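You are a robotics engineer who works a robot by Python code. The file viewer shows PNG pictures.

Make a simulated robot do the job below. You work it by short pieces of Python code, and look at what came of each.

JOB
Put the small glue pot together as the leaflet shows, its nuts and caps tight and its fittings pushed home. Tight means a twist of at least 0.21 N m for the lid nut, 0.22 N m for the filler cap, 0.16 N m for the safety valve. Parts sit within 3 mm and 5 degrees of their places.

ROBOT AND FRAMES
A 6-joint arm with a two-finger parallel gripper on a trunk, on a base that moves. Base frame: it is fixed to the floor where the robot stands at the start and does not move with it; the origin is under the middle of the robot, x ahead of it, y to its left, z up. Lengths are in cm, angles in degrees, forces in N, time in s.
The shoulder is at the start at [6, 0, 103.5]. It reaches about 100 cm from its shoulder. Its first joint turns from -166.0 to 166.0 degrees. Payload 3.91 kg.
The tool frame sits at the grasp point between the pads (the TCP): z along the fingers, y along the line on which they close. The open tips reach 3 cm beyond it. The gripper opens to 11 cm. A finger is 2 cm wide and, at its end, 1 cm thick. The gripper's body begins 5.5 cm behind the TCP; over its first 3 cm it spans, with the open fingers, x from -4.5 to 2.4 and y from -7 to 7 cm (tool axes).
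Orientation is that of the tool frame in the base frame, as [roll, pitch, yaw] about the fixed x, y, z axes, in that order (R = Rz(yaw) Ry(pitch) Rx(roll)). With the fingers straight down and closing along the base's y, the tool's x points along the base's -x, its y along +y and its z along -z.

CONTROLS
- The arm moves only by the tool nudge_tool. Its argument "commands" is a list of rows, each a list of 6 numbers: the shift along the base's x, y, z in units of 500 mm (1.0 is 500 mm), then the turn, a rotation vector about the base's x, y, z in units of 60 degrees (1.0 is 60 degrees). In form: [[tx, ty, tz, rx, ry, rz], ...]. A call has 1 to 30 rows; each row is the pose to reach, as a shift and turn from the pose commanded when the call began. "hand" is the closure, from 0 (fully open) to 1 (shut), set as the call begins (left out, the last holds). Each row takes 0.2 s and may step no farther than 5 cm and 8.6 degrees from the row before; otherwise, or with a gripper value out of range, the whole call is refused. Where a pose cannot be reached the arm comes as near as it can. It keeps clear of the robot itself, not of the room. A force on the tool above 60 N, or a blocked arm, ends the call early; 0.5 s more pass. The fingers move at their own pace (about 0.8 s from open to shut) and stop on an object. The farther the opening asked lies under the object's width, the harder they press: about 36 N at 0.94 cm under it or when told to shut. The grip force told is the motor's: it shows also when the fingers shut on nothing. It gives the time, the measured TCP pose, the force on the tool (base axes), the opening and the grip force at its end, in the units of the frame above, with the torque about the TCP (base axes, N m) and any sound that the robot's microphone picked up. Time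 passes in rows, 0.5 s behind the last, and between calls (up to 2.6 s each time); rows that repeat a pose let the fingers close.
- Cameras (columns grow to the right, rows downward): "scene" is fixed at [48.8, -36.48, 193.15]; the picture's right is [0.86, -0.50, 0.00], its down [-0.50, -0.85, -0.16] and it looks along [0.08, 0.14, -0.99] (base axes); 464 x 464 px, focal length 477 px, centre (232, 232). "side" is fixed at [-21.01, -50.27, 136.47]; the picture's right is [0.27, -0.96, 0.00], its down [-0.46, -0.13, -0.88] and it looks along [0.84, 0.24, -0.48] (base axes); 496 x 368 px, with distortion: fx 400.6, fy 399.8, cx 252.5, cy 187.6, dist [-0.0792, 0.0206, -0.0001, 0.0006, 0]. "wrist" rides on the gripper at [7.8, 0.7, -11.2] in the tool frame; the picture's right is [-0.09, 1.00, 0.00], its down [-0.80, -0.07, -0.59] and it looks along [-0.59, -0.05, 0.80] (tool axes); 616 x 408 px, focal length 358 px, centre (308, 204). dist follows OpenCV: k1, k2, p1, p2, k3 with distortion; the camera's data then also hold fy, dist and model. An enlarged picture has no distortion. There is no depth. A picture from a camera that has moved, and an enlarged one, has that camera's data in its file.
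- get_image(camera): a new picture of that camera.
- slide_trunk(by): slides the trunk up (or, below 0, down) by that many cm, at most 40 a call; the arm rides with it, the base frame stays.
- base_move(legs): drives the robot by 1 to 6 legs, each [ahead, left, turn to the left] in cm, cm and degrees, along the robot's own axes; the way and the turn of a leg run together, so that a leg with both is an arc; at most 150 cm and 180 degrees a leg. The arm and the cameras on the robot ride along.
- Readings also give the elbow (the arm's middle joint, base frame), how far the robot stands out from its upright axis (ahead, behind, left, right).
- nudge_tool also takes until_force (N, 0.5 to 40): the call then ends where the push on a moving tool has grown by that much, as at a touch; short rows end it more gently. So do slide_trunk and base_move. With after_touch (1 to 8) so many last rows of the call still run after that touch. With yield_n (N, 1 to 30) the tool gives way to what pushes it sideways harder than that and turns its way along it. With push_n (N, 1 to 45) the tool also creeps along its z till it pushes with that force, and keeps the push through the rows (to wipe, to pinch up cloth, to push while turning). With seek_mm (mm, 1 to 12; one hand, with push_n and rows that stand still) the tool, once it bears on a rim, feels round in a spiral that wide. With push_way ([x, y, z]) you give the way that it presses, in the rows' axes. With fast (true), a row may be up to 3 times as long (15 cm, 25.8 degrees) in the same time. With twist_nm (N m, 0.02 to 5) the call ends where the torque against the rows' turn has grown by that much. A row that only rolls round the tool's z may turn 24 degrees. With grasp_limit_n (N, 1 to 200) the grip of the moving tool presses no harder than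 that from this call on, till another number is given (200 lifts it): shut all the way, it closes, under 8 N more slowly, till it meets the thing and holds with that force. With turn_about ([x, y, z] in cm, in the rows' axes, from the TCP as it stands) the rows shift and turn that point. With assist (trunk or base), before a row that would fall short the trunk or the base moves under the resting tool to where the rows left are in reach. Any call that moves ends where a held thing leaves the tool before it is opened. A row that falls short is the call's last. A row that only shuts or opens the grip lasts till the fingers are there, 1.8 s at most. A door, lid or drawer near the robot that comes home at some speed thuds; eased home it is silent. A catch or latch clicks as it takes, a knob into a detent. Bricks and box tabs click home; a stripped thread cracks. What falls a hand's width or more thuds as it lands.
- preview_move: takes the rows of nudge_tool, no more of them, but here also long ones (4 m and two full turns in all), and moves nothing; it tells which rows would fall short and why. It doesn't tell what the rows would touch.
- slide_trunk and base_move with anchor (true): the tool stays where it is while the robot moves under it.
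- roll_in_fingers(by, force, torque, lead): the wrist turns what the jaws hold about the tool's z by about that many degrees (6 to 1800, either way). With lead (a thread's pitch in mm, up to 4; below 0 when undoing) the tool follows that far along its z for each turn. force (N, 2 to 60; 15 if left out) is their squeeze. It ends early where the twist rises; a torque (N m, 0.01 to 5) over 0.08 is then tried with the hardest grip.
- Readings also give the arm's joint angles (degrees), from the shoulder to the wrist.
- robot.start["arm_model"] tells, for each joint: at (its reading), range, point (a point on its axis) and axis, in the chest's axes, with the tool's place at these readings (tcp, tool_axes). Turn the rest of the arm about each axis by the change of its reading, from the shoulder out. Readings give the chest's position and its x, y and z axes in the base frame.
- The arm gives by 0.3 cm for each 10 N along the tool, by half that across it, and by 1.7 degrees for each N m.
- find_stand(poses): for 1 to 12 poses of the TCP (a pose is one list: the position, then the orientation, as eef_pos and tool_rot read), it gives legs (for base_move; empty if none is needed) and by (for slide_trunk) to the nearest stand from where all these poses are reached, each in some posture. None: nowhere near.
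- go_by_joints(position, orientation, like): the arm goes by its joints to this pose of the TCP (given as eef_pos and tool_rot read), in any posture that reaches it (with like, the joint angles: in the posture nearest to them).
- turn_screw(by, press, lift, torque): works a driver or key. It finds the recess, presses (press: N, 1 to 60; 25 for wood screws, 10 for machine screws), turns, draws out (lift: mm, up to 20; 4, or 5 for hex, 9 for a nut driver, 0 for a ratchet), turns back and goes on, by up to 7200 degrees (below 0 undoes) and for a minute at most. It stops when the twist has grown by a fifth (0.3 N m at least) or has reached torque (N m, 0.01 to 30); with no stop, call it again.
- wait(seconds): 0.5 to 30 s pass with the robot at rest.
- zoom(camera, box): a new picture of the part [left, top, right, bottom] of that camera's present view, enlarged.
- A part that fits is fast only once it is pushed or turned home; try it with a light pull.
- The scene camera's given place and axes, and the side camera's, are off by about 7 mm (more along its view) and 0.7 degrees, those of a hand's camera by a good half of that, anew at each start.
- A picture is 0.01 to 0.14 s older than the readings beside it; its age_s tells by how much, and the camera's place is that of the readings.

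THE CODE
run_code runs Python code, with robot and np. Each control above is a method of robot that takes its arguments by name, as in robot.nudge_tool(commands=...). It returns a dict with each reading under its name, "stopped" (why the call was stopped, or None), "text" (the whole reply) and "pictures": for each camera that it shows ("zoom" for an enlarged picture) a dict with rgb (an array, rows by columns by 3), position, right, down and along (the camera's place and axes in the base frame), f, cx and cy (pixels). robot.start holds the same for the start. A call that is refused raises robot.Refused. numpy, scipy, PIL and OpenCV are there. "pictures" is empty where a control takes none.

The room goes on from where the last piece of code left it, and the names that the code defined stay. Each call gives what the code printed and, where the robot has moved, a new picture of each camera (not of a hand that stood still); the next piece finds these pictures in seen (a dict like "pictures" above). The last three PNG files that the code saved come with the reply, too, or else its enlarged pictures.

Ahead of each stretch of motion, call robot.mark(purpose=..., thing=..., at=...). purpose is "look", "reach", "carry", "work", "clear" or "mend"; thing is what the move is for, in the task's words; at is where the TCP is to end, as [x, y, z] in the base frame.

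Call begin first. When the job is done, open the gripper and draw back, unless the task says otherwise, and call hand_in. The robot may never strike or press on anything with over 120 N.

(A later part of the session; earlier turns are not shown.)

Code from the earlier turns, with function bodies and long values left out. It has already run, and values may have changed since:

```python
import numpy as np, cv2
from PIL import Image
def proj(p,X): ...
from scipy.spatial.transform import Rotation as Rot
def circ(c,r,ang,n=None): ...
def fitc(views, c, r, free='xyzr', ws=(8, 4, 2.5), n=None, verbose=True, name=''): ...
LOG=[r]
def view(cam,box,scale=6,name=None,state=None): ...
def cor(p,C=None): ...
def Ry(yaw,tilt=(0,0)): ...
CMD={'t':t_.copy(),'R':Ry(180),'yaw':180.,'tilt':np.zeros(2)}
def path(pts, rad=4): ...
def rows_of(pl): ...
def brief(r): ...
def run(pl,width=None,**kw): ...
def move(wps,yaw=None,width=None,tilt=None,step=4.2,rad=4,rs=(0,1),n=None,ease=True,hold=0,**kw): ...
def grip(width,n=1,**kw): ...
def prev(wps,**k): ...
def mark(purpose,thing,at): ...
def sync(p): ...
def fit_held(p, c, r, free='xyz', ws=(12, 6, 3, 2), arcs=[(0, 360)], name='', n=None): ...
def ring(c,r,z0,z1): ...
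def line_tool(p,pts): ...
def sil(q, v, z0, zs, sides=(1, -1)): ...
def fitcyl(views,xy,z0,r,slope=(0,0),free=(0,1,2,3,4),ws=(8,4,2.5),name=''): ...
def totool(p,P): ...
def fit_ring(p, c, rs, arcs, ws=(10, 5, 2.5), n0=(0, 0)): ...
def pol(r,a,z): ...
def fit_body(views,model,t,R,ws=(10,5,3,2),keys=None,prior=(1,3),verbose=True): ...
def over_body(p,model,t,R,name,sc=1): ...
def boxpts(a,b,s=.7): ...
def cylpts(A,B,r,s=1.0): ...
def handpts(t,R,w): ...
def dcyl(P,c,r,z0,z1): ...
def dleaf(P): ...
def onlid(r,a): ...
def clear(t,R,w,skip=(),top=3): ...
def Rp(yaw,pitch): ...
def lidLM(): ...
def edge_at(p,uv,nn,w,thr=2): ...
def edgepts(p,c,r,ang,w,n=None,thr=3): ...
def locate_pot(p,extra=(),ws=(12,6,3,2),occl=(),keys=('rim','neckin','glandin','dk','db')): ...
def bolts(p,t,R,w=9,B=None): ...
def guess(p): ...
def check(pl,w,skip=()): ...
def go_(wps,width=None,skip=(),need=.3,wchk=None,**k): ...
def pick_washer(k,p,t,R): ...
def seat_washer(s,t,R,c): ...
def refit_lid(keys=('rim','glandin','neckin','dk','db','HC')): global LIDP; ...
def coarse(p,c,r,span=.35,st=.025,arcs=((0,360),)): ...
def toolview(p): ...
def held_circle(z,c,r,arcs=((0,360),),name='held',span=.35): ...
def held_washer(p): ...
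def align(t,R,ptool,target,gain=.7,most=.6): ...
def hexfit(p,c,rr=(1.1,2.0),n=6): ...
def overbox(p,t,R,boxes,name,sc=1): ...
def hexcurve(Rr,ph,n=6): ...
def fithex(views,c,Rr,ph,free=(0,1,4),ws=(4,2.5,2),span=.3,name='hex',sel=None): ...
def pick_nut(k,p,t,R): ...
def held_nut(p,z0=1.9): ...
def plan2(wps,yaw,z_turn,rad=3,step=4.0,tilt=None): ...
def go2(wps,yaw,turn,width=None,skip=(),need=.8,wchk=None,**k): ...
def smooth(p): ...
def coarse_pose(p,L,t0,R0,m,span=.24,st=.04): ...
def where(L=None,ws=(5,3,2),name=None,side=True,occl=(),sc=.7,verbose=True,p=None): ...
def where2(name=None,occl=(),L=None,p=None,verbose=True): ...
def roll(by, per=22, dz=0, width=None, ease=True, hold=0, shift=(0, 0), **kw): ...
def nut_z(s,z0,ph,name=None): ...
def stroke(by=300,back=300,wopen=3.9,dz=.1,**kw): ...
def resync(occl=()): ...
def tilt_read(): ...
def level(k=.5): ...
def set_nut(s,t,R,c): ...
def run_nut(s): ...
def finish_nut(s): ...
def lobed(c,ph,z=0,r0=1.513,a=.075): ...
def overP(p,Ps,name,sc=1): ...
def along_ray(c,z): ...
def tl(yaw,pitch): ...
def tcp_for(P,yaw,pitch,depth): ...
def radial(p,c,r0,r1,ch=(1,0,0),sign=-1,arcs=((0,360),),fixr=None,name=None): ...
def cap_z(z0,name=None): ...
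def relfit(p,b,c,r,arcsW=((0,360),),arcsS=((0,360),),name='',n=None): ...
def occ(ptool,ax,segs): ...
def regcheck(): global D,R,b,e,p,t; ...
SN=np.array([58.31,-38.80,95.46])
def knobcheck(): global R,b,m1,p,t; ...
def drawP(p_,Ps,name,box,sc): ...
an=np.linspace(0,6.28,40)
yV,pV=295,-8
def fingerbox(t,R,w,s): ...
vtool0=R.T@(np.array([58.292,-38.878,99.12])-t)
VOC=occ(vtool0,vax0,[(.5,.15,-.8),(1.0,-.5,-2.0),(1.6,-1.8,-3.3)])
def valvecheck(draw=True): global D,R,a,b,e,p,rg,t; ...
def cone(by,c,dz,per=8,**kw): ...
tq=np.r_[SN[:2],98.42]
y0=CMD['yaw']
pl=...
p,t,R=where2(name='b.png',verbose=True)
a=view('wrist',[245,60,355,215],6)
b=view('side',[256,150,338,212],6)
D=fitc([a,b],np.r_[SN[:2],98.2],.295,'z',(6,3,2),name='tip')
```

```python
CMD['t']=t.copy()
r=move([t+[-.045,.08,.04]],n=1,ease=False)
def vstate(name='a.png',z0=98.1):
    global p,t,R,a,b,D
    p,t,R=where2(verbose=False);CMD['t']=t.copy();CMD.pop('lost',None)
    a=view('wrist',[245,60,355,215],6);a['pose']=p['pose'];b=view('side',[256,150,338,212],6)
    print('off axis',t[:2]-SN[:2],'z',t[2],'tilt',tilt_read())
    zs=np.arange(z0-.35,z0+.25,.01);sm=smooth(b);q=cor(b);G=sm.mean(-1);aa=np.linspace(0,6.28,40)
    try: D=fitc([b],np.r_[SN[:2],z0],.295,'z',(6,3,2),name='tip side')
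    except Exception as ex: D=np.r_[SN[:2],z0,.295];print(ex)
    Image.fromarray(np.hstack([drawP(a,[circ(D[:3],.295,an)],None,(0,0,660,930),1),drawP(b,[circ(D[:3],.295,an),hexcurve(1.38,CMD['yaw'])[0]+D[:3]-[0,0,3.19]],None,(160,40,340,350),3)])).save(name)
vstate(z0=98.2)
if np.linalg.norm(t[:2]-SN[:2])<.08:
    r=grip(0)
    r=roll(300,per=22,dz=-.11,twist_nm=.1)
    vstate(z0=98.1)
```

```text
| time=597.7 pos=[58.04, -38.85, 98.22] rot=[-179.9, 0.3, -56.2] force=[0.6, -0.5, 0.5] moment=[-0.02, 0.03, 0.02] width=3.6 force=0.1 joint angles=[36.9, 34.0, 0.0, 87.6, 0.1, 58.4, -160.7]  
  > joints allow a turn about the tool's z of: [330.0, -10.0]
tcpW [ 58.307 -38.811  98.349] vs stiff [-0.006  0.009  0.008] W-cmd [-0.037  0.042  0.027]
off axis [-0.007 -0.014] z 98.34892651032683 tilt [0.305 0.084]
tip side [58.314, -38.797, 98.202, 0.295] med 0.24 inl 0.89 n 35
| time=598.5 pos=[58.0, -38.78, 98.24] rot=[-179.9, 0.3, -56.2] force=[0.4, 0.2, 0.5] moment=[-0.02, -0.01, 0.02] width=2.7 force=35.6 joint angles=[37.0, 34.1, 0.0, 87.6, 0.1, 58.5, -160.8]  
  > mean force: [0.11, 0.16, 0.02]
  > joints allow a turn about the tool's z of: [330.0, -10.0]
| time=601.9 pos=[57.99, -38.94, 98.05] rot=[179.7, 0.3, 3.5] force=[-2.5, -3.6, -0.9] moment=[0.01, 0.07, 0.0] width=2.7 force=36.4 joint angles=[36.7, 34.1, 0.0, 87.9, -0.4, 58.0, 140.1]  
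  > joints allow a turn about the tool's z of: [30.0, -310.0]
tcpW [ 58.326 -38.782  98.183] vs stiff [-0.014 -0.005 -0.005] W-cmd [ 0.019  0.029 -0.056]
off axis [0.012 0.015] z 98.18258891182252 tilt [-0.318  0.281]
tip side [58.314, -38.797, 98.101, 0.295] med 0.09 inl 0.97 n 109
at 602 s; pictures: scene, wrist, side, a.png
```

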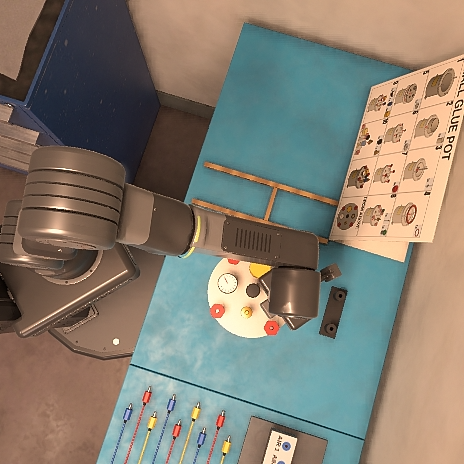

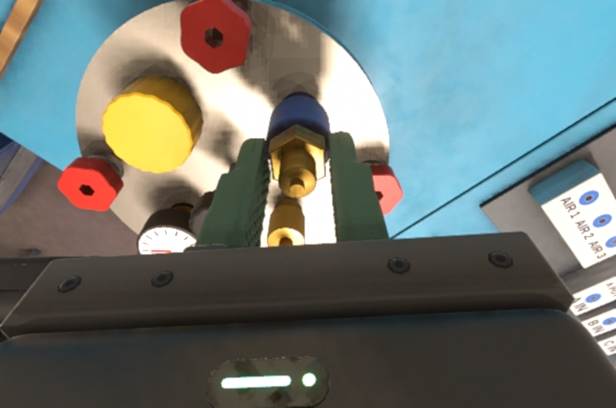

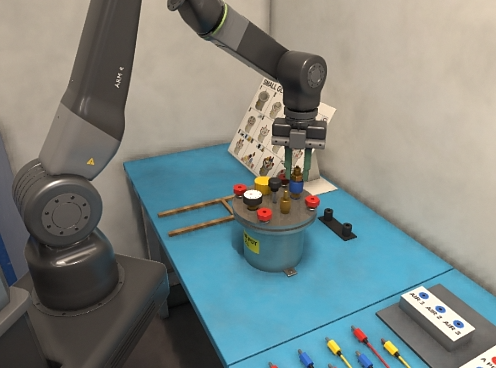

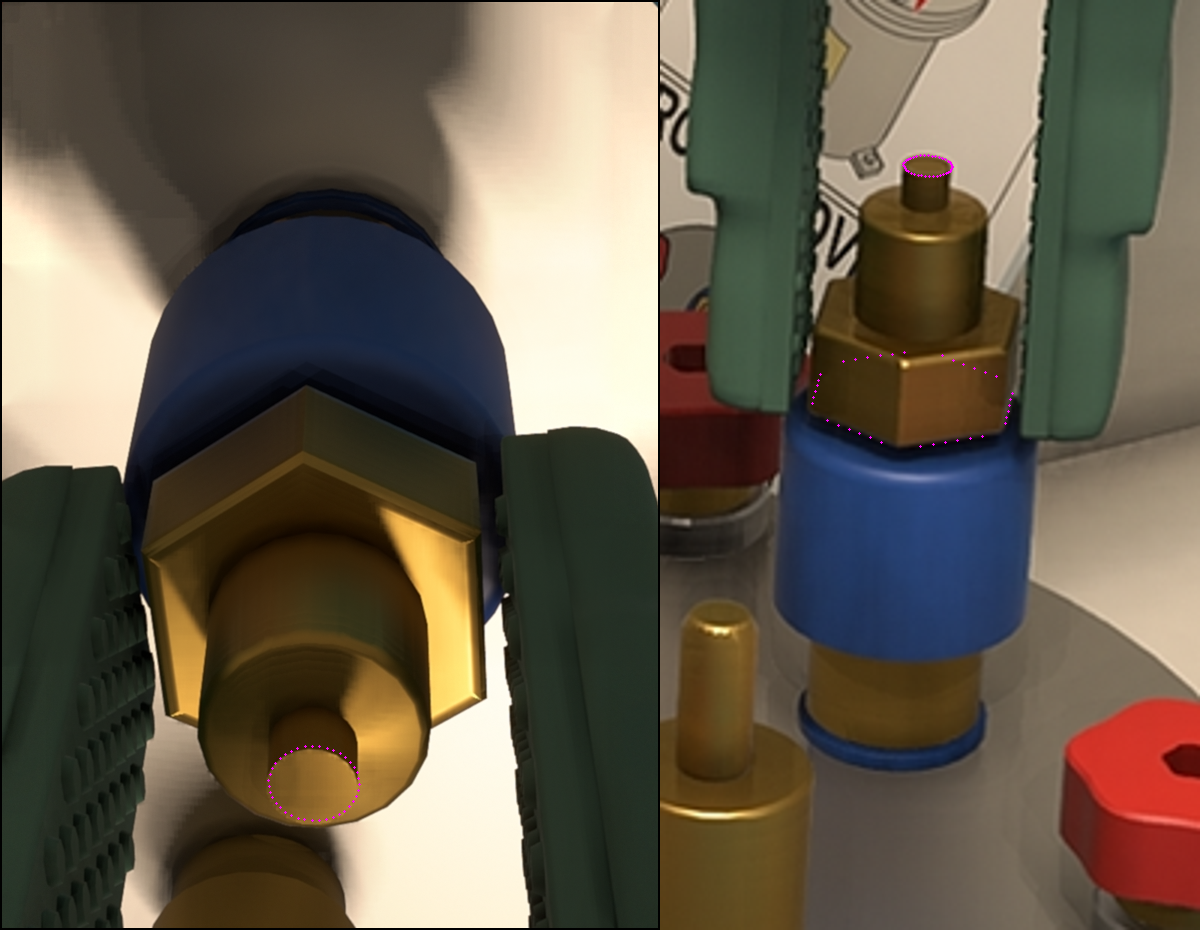

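```python
grip(3.6)
r=roll(-300,per=24,dz=.04)
vstate(z0=98.1)
e=SN[:2]-t[:2]
if np.linalg.norm(e)>.07:
    r=move([np.r_[t[:2]+.55*e,t[2]]],n=1,ease=False,width=0,hold=3)
    if r['grasp_force']<30: grip(0)
else: r=grip(0)
r=roll(300,per=22,dz=-.105,twist_nm=.1)
vstate(z0=98.0)
```

```text
| time=603.5 pos=[58.02, -38.94, 98.07] rot=[179.9, 0.2, 3.1] force=[-0.8, 0.1, 0.0] moment=[0.01, 0.04, -0.02] width=3.59 force=0.1 joint angles=[36.8, 34.2, 0.0, 87.6, -0.3, 58.3, 140.2]  
  > mean force: [-0.33, 0.04, -0.41]
  > joints allow a turn about the tool's z of: [30.0, -310.0]
| time=606.8 pos=[58.13, -38.74, 98.15] rot=[179.9, -0.1, -56.1] force=[-0.7, 1.0, -0.8] moment=[-0.01, 0.01, 0.02] width=3.59 force=0.1 joint angles=[36.7, 34.0, 0.0, 87.9, -0.3, 57.9, -160.4]  
  > joints allow a turn about the tool's z of: [330.0, -10.0]
tcpW [ 58.343 -38.752  98.251] vs stiff [-0.001  0.007  0.003] W-cmd [0.017 0.03  0.028]
off axis [0.029 0.045] z 98.2509301306751 tilt [-0.139  0.027]
tip side [58.314, -38.797, 98.128, 0.295] med 0.77 inl 0.72 n 40
| time=607.3 pos=[58.08, -38.77, 98.17] rot=[179.9, 0.0, -56.2] force=[-2.4, -1.1, -0.2] moment=[-0.06, 0.02, 0.0] width=2.72 force=36.3 joint angles=[36.7, 34.0, 0.0, 87.9, -0.3, 58.1, -160.4]  
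  > mean force: [-1.28, -0.87, -0.11]
  > joints allow a turn about the tool's z of: [330.0, -10.0]
| time=610.7 pos=[58.07, -38.88, 97.97] rot=[179.9, 0.4, 3.5] force=[-5.5, -3.1, 0.4] moment=[-0.08, 0.0, 0.0] width=2.72 force=35.7 joint angles=[36.8, 34.2, 0.0, 87.8, -0.4, 58.2, 139.9]  
  > joints allow a turn about the tool's z of: [30.0, -310.0]
tcpW [ 58.266 -38.828  98.183] vs stiff [-0.024 -0.003  0.009] W-cmd [-0.077 -0.076  0.037]
off axis [-0.048 -0.031] z 98.18325302311355 tilt [-0.124  0.393]
tip side [58.314, -38.797, 98.004, 0.295] med 0.06 inl 0.97 n 109
at 611 s; pictures: scene, wrist, side, a.png
```

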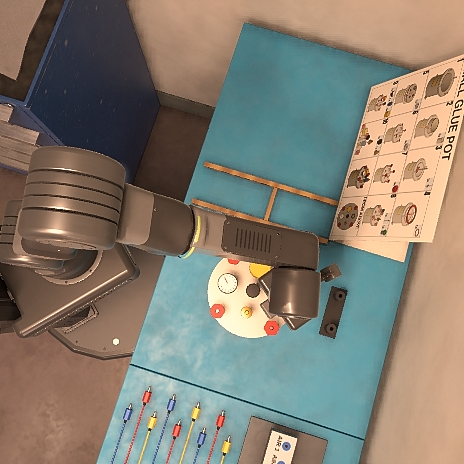

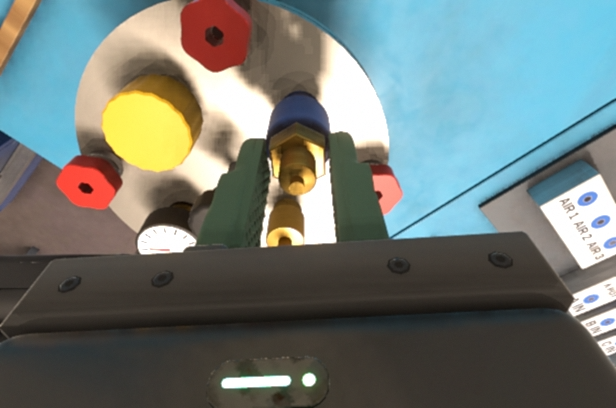

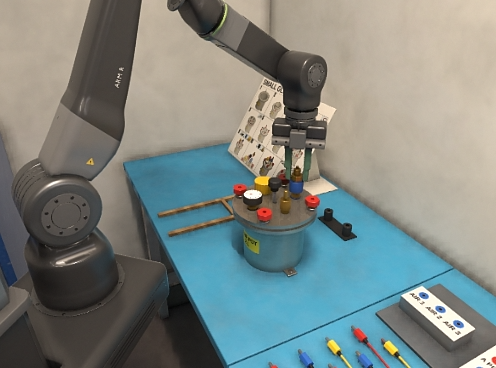

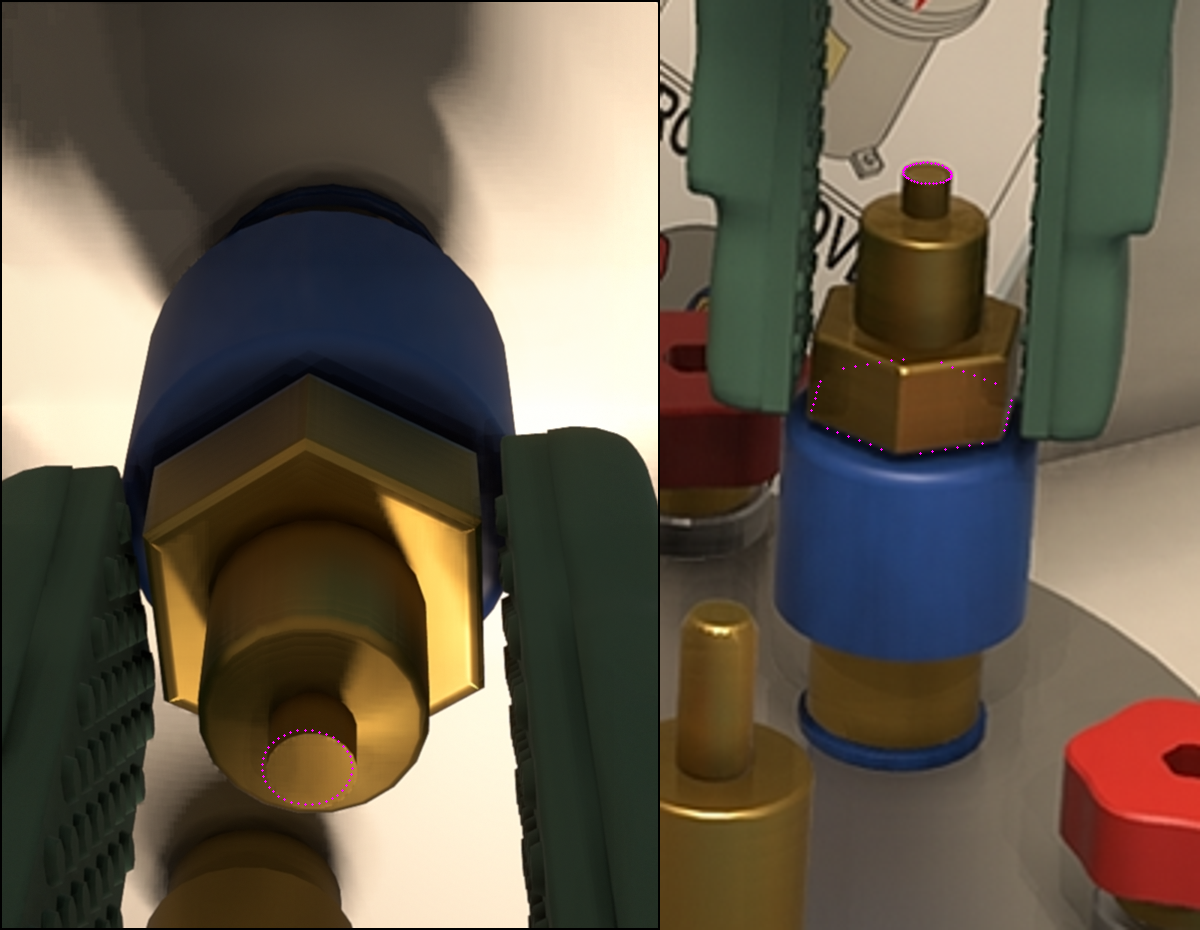

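```python
def roll_prof(steps,lead=.125,**kw):
    s=np.cumsum(steps);rows=[[0,0,float(-lead*u/360/50),0,0,float(-u/60)] for u in s];j0=LOG[-1]['joint angles'][6]
    r=robot.nudge_tool(commands=rows,**kw);LOG.append(r);brief(r)
    done=s[-1] if not r['stopped'] else r['joint angles'][6]-j0
    CMD['yaw']-=done;CMD['R']=Rot.from_euler('z',-done,degrees=True).as_matrix()@CMD['R']
    CMD['t']=CMD['t']+[0,0,-lead*done/360];print('turned',done);return r
grip(3.6)
r=roll(-300,per=24,dz=-.02)
vstate(z0=98.0)
e=SN[:2]-t[:2]
if np.linalg.norm(e)>.08:
    r=move([np.r_[t[:2]+.55*e,t[2]]],n=1,ease=False,width=0,hold=3)
    if r['grasp_force']<30: grip(0)
else: r=grip(0)
r=roll_prof([10]+[20]*7+[16,14,12,10]+[7]*14,twist_nm=.1)
vstate(z0=97.9)
```

```text
| time=612.0 pos=[58.07, -38.93, 98.0] rot=[180.0, 0.4, 3.2] force=[0.4, -0.2, 0.2] moment=[-0.01, 0.01, 0.03] width=3.57 force=0.0 joint angles=[36.9, 34.2, 0.0, 87.7, -0.3, 58.3, 140.1]  
  > mean force: [-0.78, -0.49, -0.29]
  > joints allow a turn about the tool's z of: [30.0, -310.0]
| time=615.2 pos=[58.31, -38.88, 98.0] rot=[179.8, 0.3, -56.0] force=[0.1, -0.6, 0.7] moment=[0.02, 0.01, 0.02] width=3.57 force=0.0 joint angles=[36.8, 34.3, 0.0, 87.5, 0.0, 58.4, -160.7]  
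  > joints allow a turn about the tool's z of: [330.0, -10.0]
tcpW [ 58.427 -38.806  98.132] vs stiff [-0.008 -0.001  0.004] W-cmd [ 0.161  0.022 -0.031]
off axis [ 0.113 -0.009] z 98.13202261374978 tilt [0.137 0.334]
tip side [58.314, -38.797, 97.995, 0.295] med 0.30 inl 0.93 n 40
| time=616.6 pos=[57.94, -38.87, 98.07] rot=[-179.9, -0.1, -56.1] force=[-0.1, -0.8, 0.3] moment=[0.01, 0.01, 0.0] width=2.72 force=36.3 joint angles=[36.9, 34.1, 0.0, 87.9, 0.1, 57.9, -160.8]  
  > mean force: [-0.29, 0.01, 0.44]
  > joints allow a turn about the tool's z of: [330.0, -10.0]
| time=622.2 pos=[58.01, -38.89, 97.96] rot=[180.0, 0.3, 4.0] force=[-0.7, -2.5, 0.2] moment=[-0.08, -0.02, 0.05] width=2.72 force=36.2 joint angles=[36.8, 34.3, 0.0, 87.8, -0.3, 58.1, 139.4]  
  > joints allow a turn about the tool's z of: [30.0, -310.0]
turned 300
tcpW [ 58.299 -38.811  98.061] vs stiff [-0.013 -0.001  0.008] W-cmd [-0.067 -0.01   0.033]
off axis [-0.015 -0.014] z 98.06070343132184 tilt [-0.021  0.299]
tip side [58.314, -38.797, 97.895, 0.295] med 0.06 inl 0.98 n 109
at 622 s; pictures: scene, wrist, side, a.png
```

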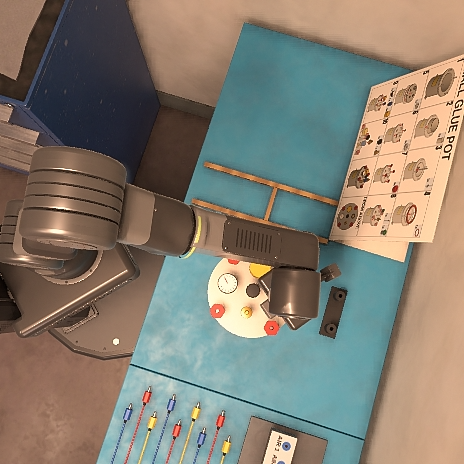

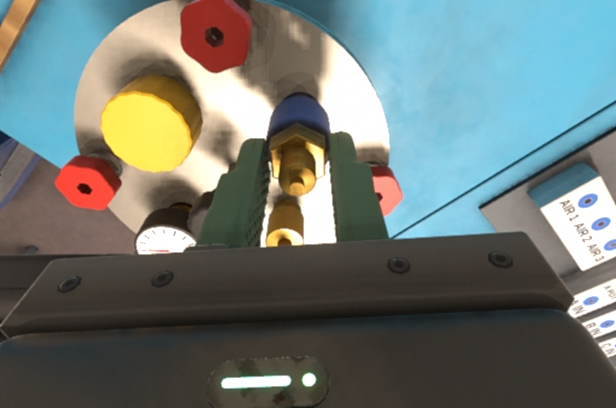

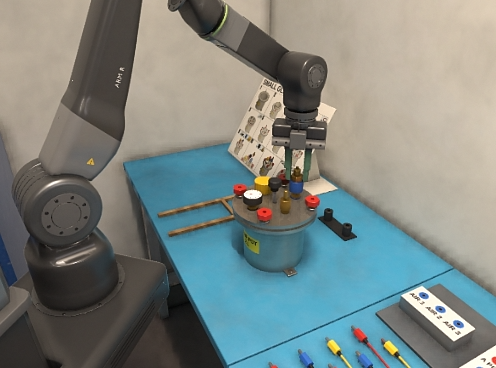

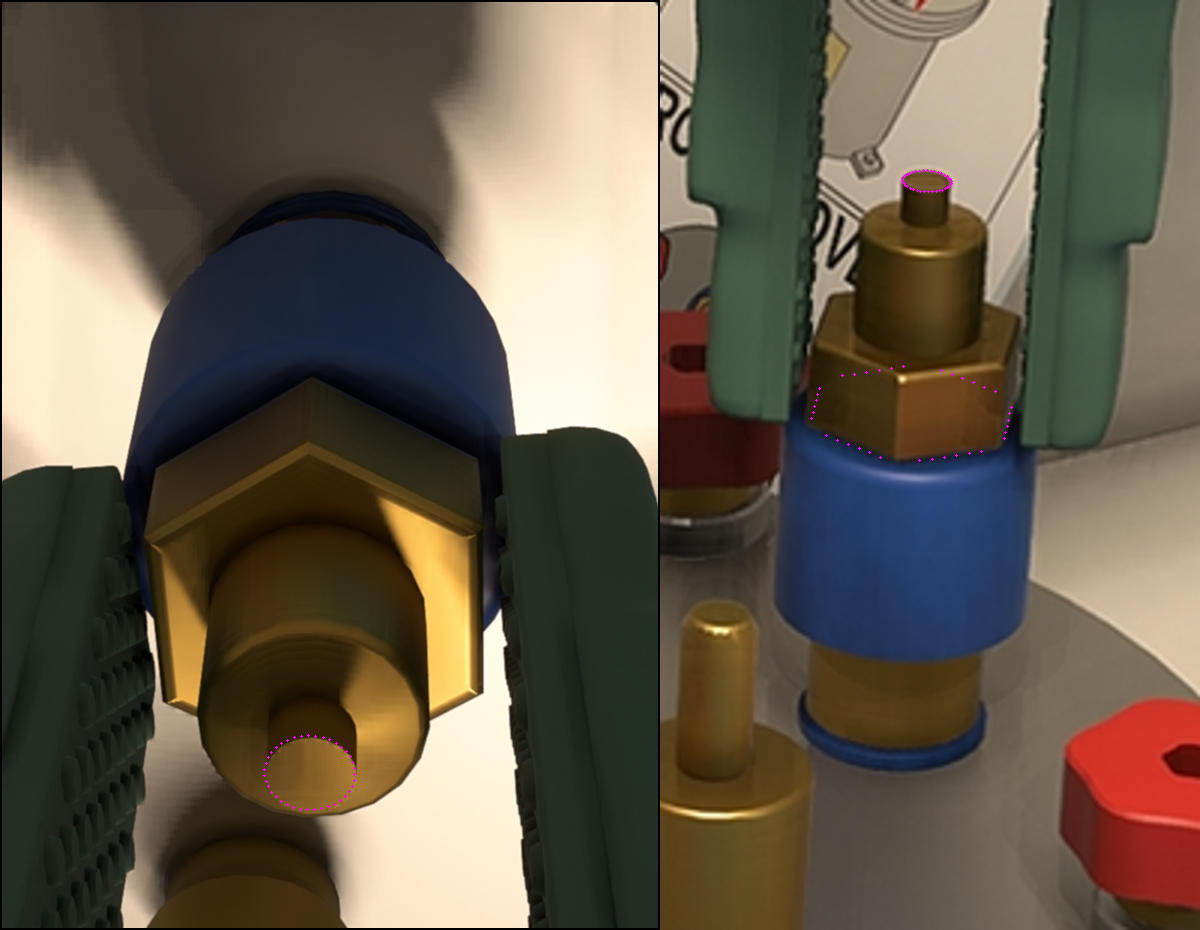

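```python
grip(3.6)
r=roll(-240,per=24,dz=.02)
vstate(z0=97.9)
e=SN[:2]-t[:2]
if np.linalg.norm(e)>.08:
    r=move([np.r_[t[:2]+.5*e,t[2]]],n=1,ease=False,width=0,hold=3)
    if r['grasp_force']<30: r=grip(0)
else: r=grip(0)
m0=r['moment'][2]
r=roll_prof([3.5]*30,twist_nm=.16)
if not r['stopped']:
    print('moment',r['moment'])
    if r['moment'][2]<.08: r=roll_prof([3]*30,twist_nm=.16)
vstate(z0=97.85)
```

```text
| time=623.1 pos=[58.08, -38.92, 97.92] rot=[-179.8, 0.3, 3.9] force=[0.2, 0.1, -0.5] moment=[-0.01, 0.05, -0.02] width=3.61 force=0.0 joint angles=[36.7, 34.3, 0.0, 87.7, -0.3, 58.2, 139.5]  
  > mean force: [-0.35, -0.9, -0.22]
  > joints allow a turn about the tool's z of: [30.0, -310.0]
| time=625.8 pos=[57.99, -38.84, 98.09] rot=[179.9, 0.2, -116.2] force=[0.0, 0.3, -0.3] moment=[0.0, 0.01, 0.04] width=3.61 force=0.0 joint angles=[37.0, 34.3, 0.0, 87.6, 0.1, 58.2, -100.9]  
  > joints allow a turn about the tool's z of: [270.0, -70.0]
tcpW [ 58.22  -38.856  98.161] vs stiff [0.005 0.001 0.005] W-cmd [-0.079 -0.044  0.08 ]
off axis [-0.094 -0.059] z 98.16090152612054 tilt [0.224 0.001]
tip side [58.314, -38.797, 97.894, 0.295] med 0.09 inl 0.96 n 114
| time=627.1 pos=[58.04, -38.82, 98.1] rot=[179.8, 0.2, -116.2] force=[1.0, 0.2, 0.2] moment=[0.01, 0.0, 0.04] width=2.69 force=35.8 joint angles=[36.9, 34.3, 0.0, 87.5, 0.2, 58.4, -100.8]  
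  > mean force: [0.58, -0.22, 0.23]
  > joints allow a turn about the tool's z of: [270.0, -70.0]
| time=632.1 pos=[58.11, -38.98, 98.1] rot=[179.9, 0.2, 177.0] force=[-1.1, -2.2, 0.4] moment=[-0.06, -0.02, -0.05] width=2.69 force=36.1 joint angles=[36.9, 34.2, 0.0, 87.7, 0.2, 57.9, -34.1] STOP: stopped in row 20: the torque grew by the amount asked; the commanded pose is now the measured one
  > joints allow a turn about the tool's z of: [200.0, -130.0]
  > stopped in row 20: the torque grew by the amount asked; the commanded pose is now the measured one
turned 66.69999999999999
tcpW [ 58.292 -38.803  98.123] vs stiff [ 0.042  0.004 -0.004] W-cmd [ 0.025  0.024 -0.014]
off axis [-0.022 -0.006] z 98.12345371510172 tilt [ 0.089 -0.205]
tip side [58.314, -38.797, 97.872, 0.295] med 0.08 inl 0.97 n 109
at 632 s; pictures: scene, wrist, side, a.png
```

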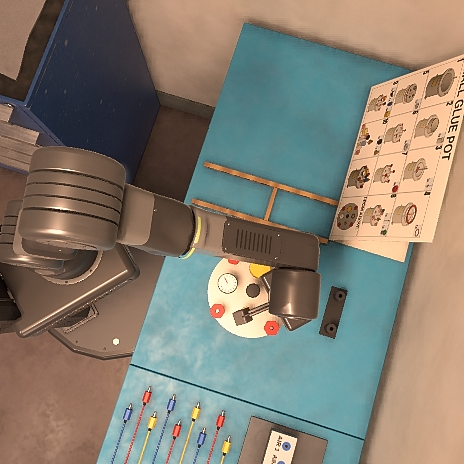

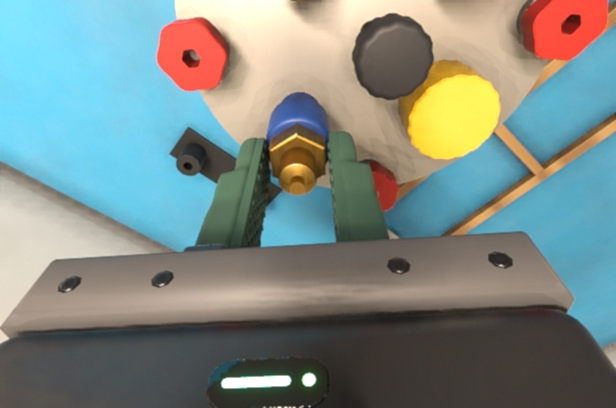

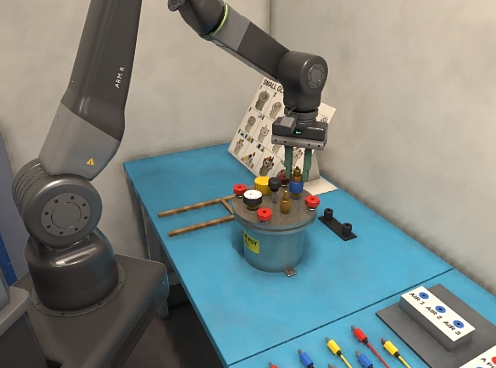

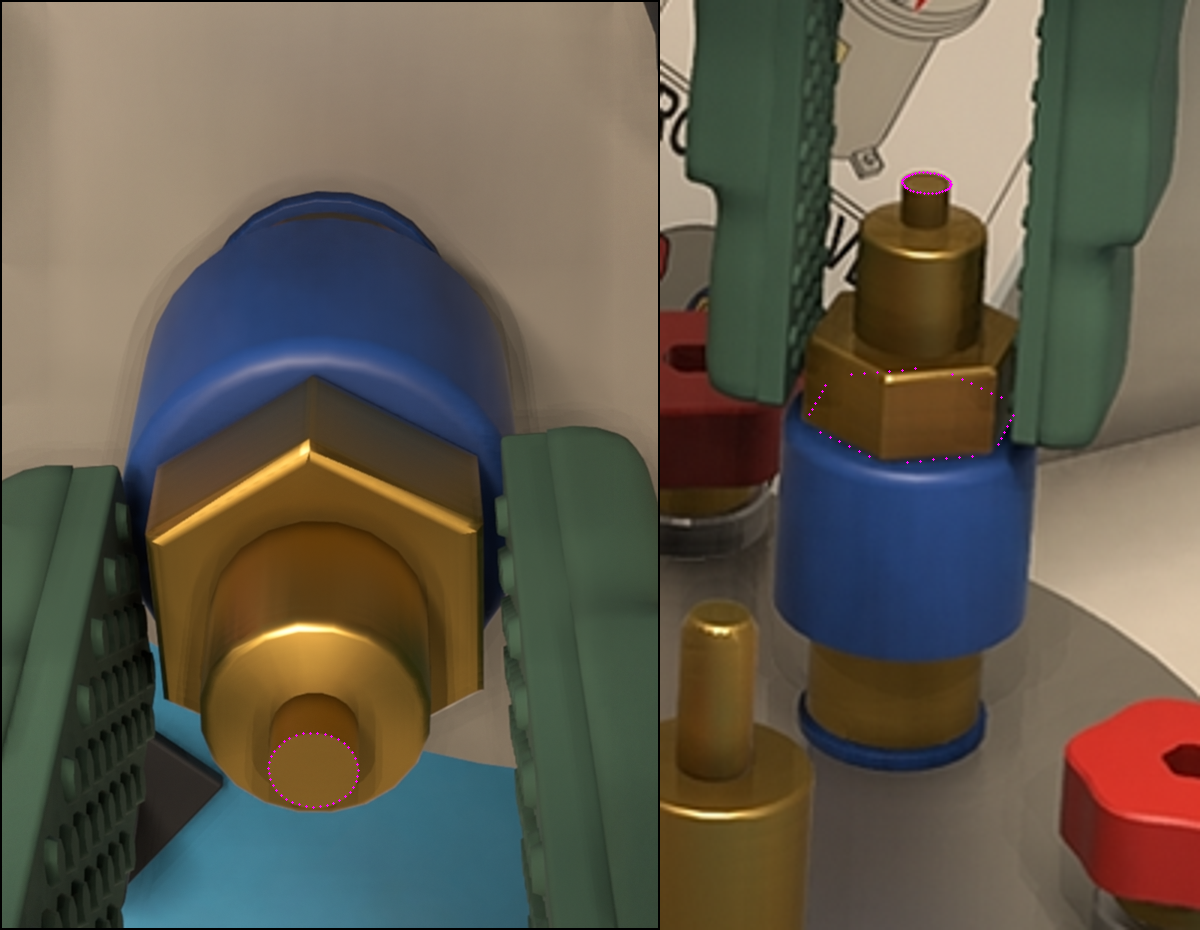

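```python
r=roll(14,per=.5,ease=False,twist_nm=.28)
r=roll(.6,per=.3,ease=False,hold=2)
print(r['moment'])
vstate(z0=97.87)
```

```text
| time=640.7 pos=[58.11, -39.0, 98.1] rot=[179.8, 0.2, 163.5] force=[-1.9, 0.3, 0.5] moment=[0.03, -0.01, 0.03] width=2.69 force=36.2 joint angles=[37.0, 34.2, 0.0, 87.7, 0.3, 57.9, -20.7]  
  > joints allow a turn about the tool's z of: [190.0, -150.0]
| time=641.5 pos=[58.1, -39.0, 98.1] rot=[179.7, 0.4, 163.0] force=[2.8, -0.2, -1.0] moment=[-0.03, -0.06, 0.05] width=2.69 force=36.1 joint angles=[37.1, 34.2, 0.0, 87.7, 0.4, 57.8, -20.3]  
  > mean force: [2.18, -0.04, -0.31]
  > joints allow a turn about the tool's z of: [190.0, -150.0]
[-0.03, -0.06, 0.05]
tcpW [ 58.207 -38.809  98.141] vs stiff [-0.001  0.004 -0.001] W-cmd [-0.085 -0.006  0.017]
off axis [-0.107 -0.012] z 98.14084530716607 tilt [ 0.17 -0.47]
tip side [58.314, -38.797, 97.867, 0.295] med 0.07 inl 0.97 n 109
at 642 s; pictures: scene, wrist, side, a.png
```

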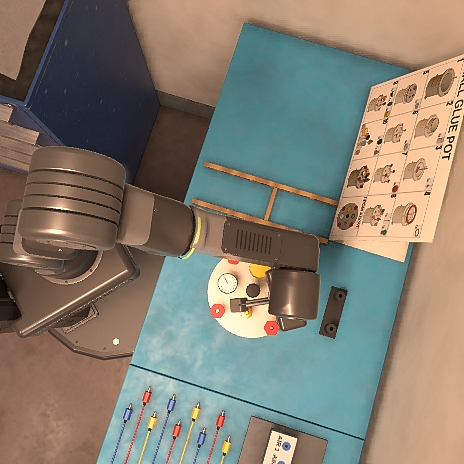

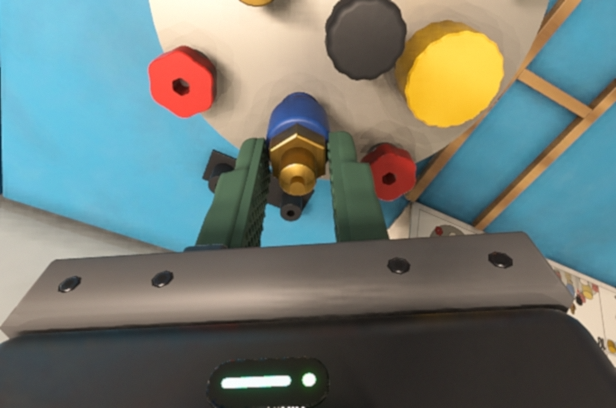

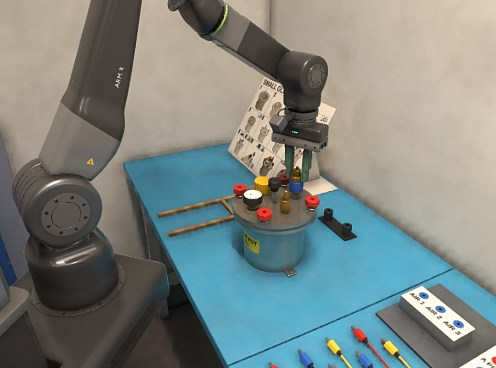

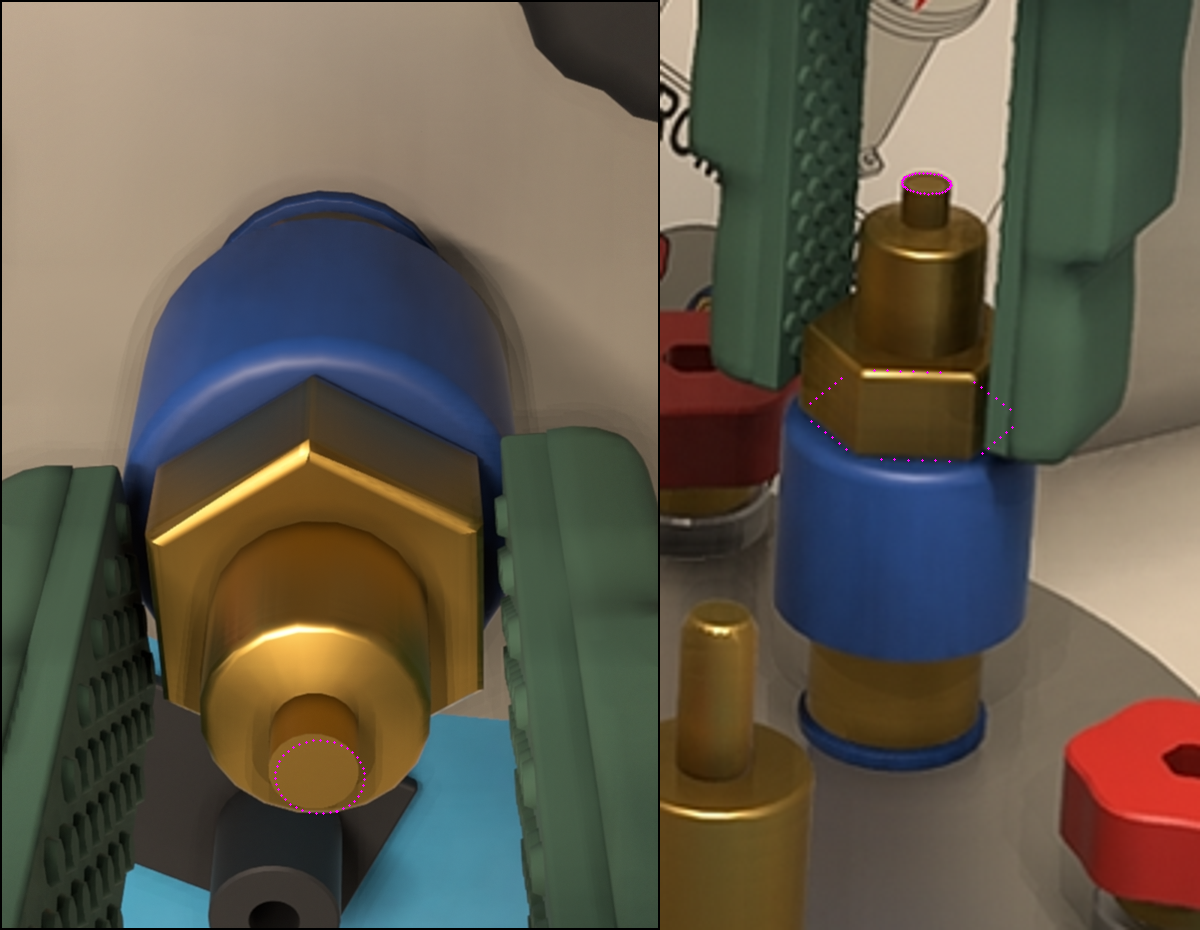

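```python
print([ (l['time'],x) for l in LOG[-25:] for x in l['text'].split('\n') if 'heard' in x])
r=roll_prof([2.5]*30,twist_nm=.19)
print(r['moment'])
vstate(z0=97.85)
```

```text
[]
| time=644.1 pos=[58.11, -39.0, 98.1] rot=[179.8, 0.3, 150.4] force=[-2.1, -2.3, 0.6] moment=[-0.04, 0.03, -0.11] width=2.69 force=35.9 joint angles=[36.9, 34.2, 0.0, 87.7, 0.2, 57.8, -7.5] STOP: stopped in row 6: the torque grew by the amount asked; the commanded pose is now the measured one
  > joints allow a turn about the tool's z of: [180.0, -160.0]
  > stopped in row 6: the torque grew by the amount asked; the commanded pose is now the measured one
turned 12.8
[-0.04, 0.03, -0.11]
tcpW [ 58.216 -38.791  98.143] vs stiff [-0.01   0.01   0.006] W-cmd [0.009 0.018 0.007]
off axis [-0.098  0.006] z 98.142958040447 tilt [ 0.026 -0.36 ]
tip side [58.314, -38.797, 97.871, 0.295] med 0.06 inl 0.97 n 108
at 644 s; pictures: scene, wrist, side, a.png
```

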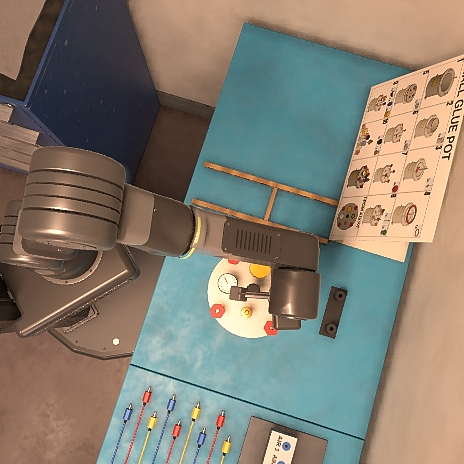

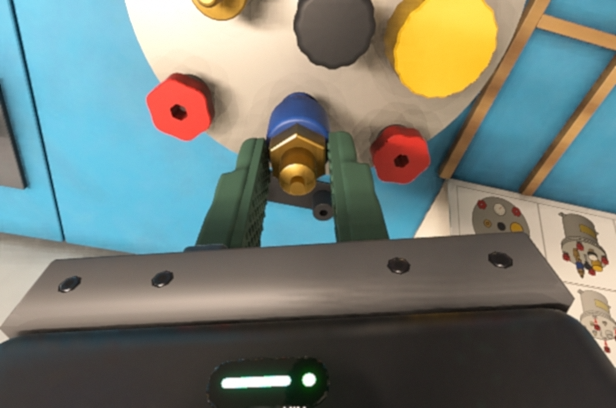

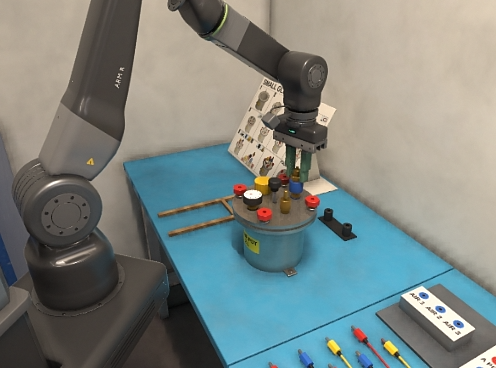

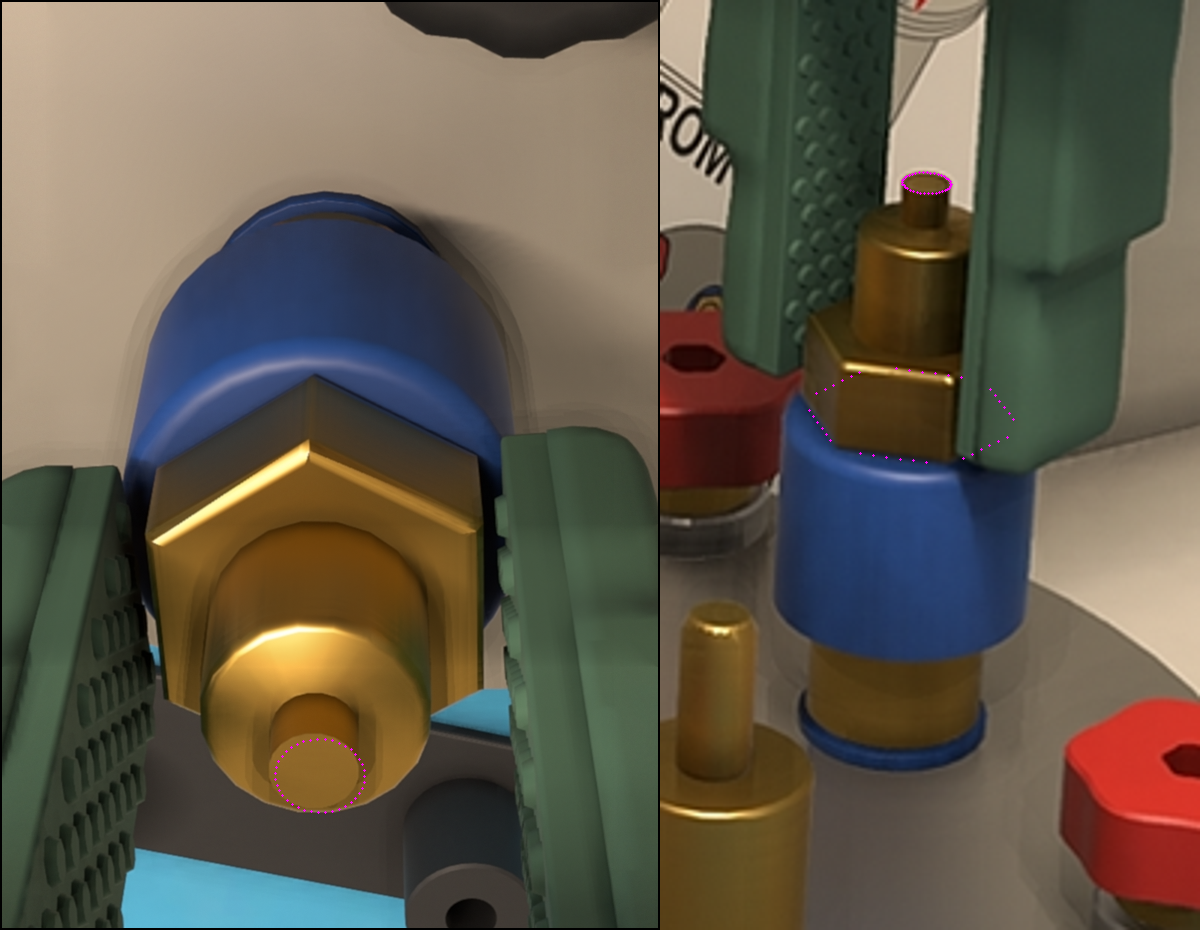

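```python
r=roll(.8,per=.4,ease=False,hold=2)
print(r['moment'])
a=view('wrist',[245,60,355,215],6);Image.fromarray(a['rgb']).resize((440,620)).save('a.png')
```

```text
| time=645.0 pos=[58.1, -39.01, 98.1] rot=[179.8, 0.1, 150.1] force=[-0.1, -0.2, 1.8] moment=[-0.01, -0.04, 0.07] width=2.69 force=36.0 joint angles=[37.0, 34.3, 0.0, 87.6, 0.3, 57.9, -7.3]  
  > mean force: [-0.37, -0.22, 1.15]
  > joints allow a turn about the tool's z of: [180.0, -160.0]
[-0.01, -0.04, 0.07]
at 645 s; pictures: scene, wrist, side, a.png
```

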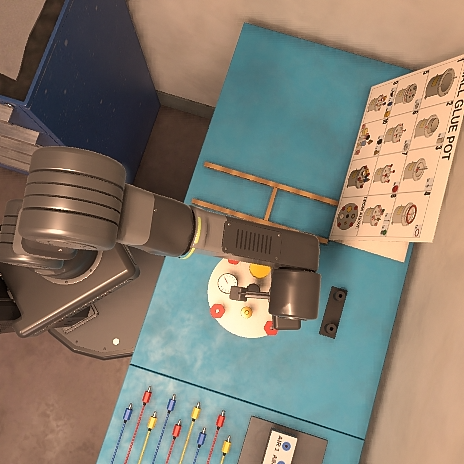

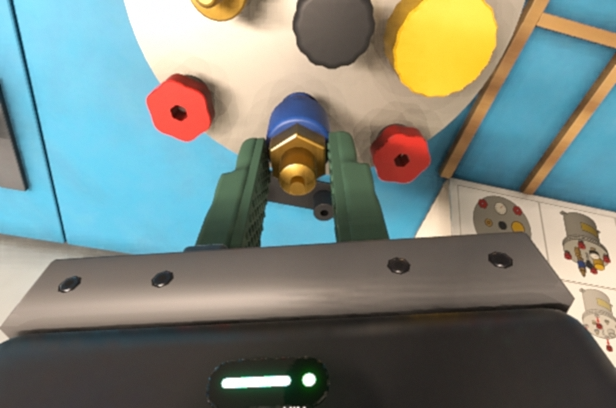

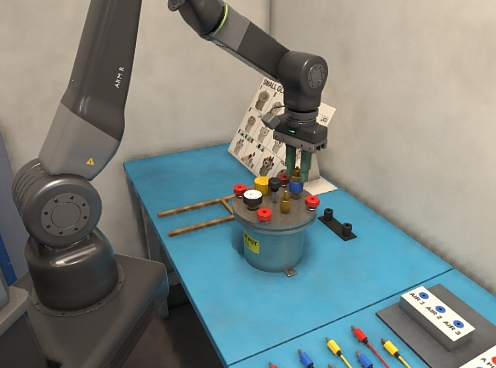

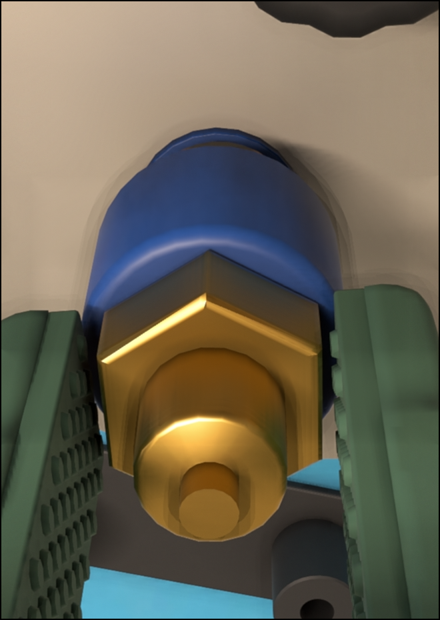

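```python
p,t,R=where2(verbose=False)
def regview(name=None):
    a=view('wrist',[245,70,347,138],6);a['pose']=p['pose']
    if name: Image.fromarray(a['rgb']).resize((1224,816),Image.BICUBIC).save(name)
    return a
ra0=regview('a.png')
def facet(a,c,r,z,a0,a1):
    q=cor(a);ang=np.radians(np.arange(a0,a1,.5));e_,nn,aa=edgepts(a,np.r_[c,z],r,ang,4)
    d=((e_-proj(q,circ(np.r_[c,z],r,aa)))*nn).sum(1);d-=np.polyval(np.polyfit(aa-aa.mean(),d,3),aa-aa.mean());o=[]
    for n in range(12,50):
        c_=(d*np.exp(-1j*n*aa)).mean()*2;o.append((round(abs(c_),3),n,round(np.degrees(-np.angle(c_))/n%(360/n),1)))
    o.sort(reverse=True);return o[:4],np.degrees(aa),d
y_=CMD['yaw']
o,aa,d=facet(ra0,SN[:2],1.6,92.1,y_-55,y_+55);print(o)
o,aa,d=facet(ra0,SN[:2],1.21,90.33,y_-45,y_+45);print(o)
```

```text
tcpW [ 58.259 -38.804  98.128] vs stiff [-0.005  0.006  0.005] W-cmd [ 0.043 -0.012 -0.015]
[(np.float64(0.478), 32, np.float64(10.1)), (np.float64(0.443), 31, np.float64(6.4)), (np.float64(0.415), 33, np.float64(2.8)), (np.float64(0.355), 30, np.float64(2.5))]
[(np.float64(0.438), 25, np.float64(11.5)), (np.float64(0.429), 24, np.float64(5.8)), (np.float64(0.361), 26, np.float64(3.0)), (np.float64(0.335), 23, np.float64(15.3))]
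at 645 s; pictures: a.png
```

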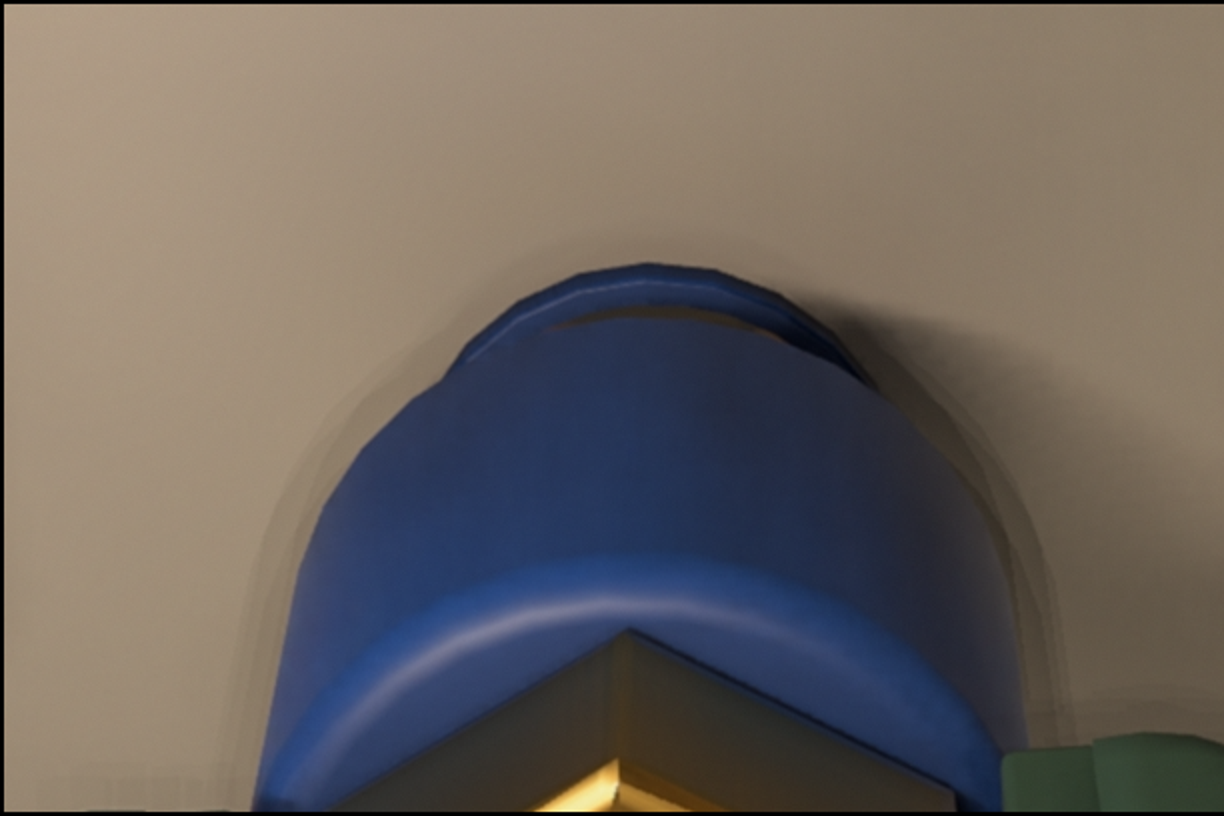

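```python
r=roll_prof([1.0]*28,twist_nm=.2)
print(r['moment'])
p,t,R=where2(verbose=False);ra1=regview('b.png');y_=CMD['yaw']
print([x for x in facet(ra1,SN[:2],1.6,92.1,y_-55,y_+55)[0] if x[1]==32],[x for x in facet(ra1,SN[:2],1.21,90.33,y_-45,y_+45)[0] if x[1]==24])
vstate(z0=97.86)
```

```text
| time=647.0 pos=[58.11, -39.01, 98.1] rot=[179.9, 0.2, 145.8] force=[-1.1, -1.5, -0.7] moment=[-0.07, -0.05, -0.05] width=2.69 force=36.3 joint angles=[37.0, 34.2, 0.0, 87.7, 0.2, 57.9, -2.9] STOP: stopped in row 6: the torque grew by the amount asked; the commanded pose is now the measured one
  > joints allow a turn about the tool's z of: [170.0, -170.0]
  > stopped in row 6: the torque grew by the amount asked; the commanded pose is now the measured one
turned 4.4
[-0.07, -0.05, -0.05]
tcpW [ 58.252 -38.777  98.135] vs stiff [-0.023  0.021  0.018] W-cmd [ 0.036  0.014 -0.007]
[(np.float64(0.358), 32, np.float64(6.2))] [(np.float64(0.396), 24, np.float64(5.8))]
tcpW [ 58.254 -38.778  98.134] vs stiff [-0.022  0.02   0.018] W-cmd [ 0.038  0.013 -0.008]
off axis [-0.06   0.019] z 98.13362974193055 tilt [-0.03  -0.222]
tip side [58.314, -38.797, 97.871, 0.295] med 0.07 inl 0.98 n 100
at 647 s; pictures: scene, wrist, side, b.png, a.png
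```

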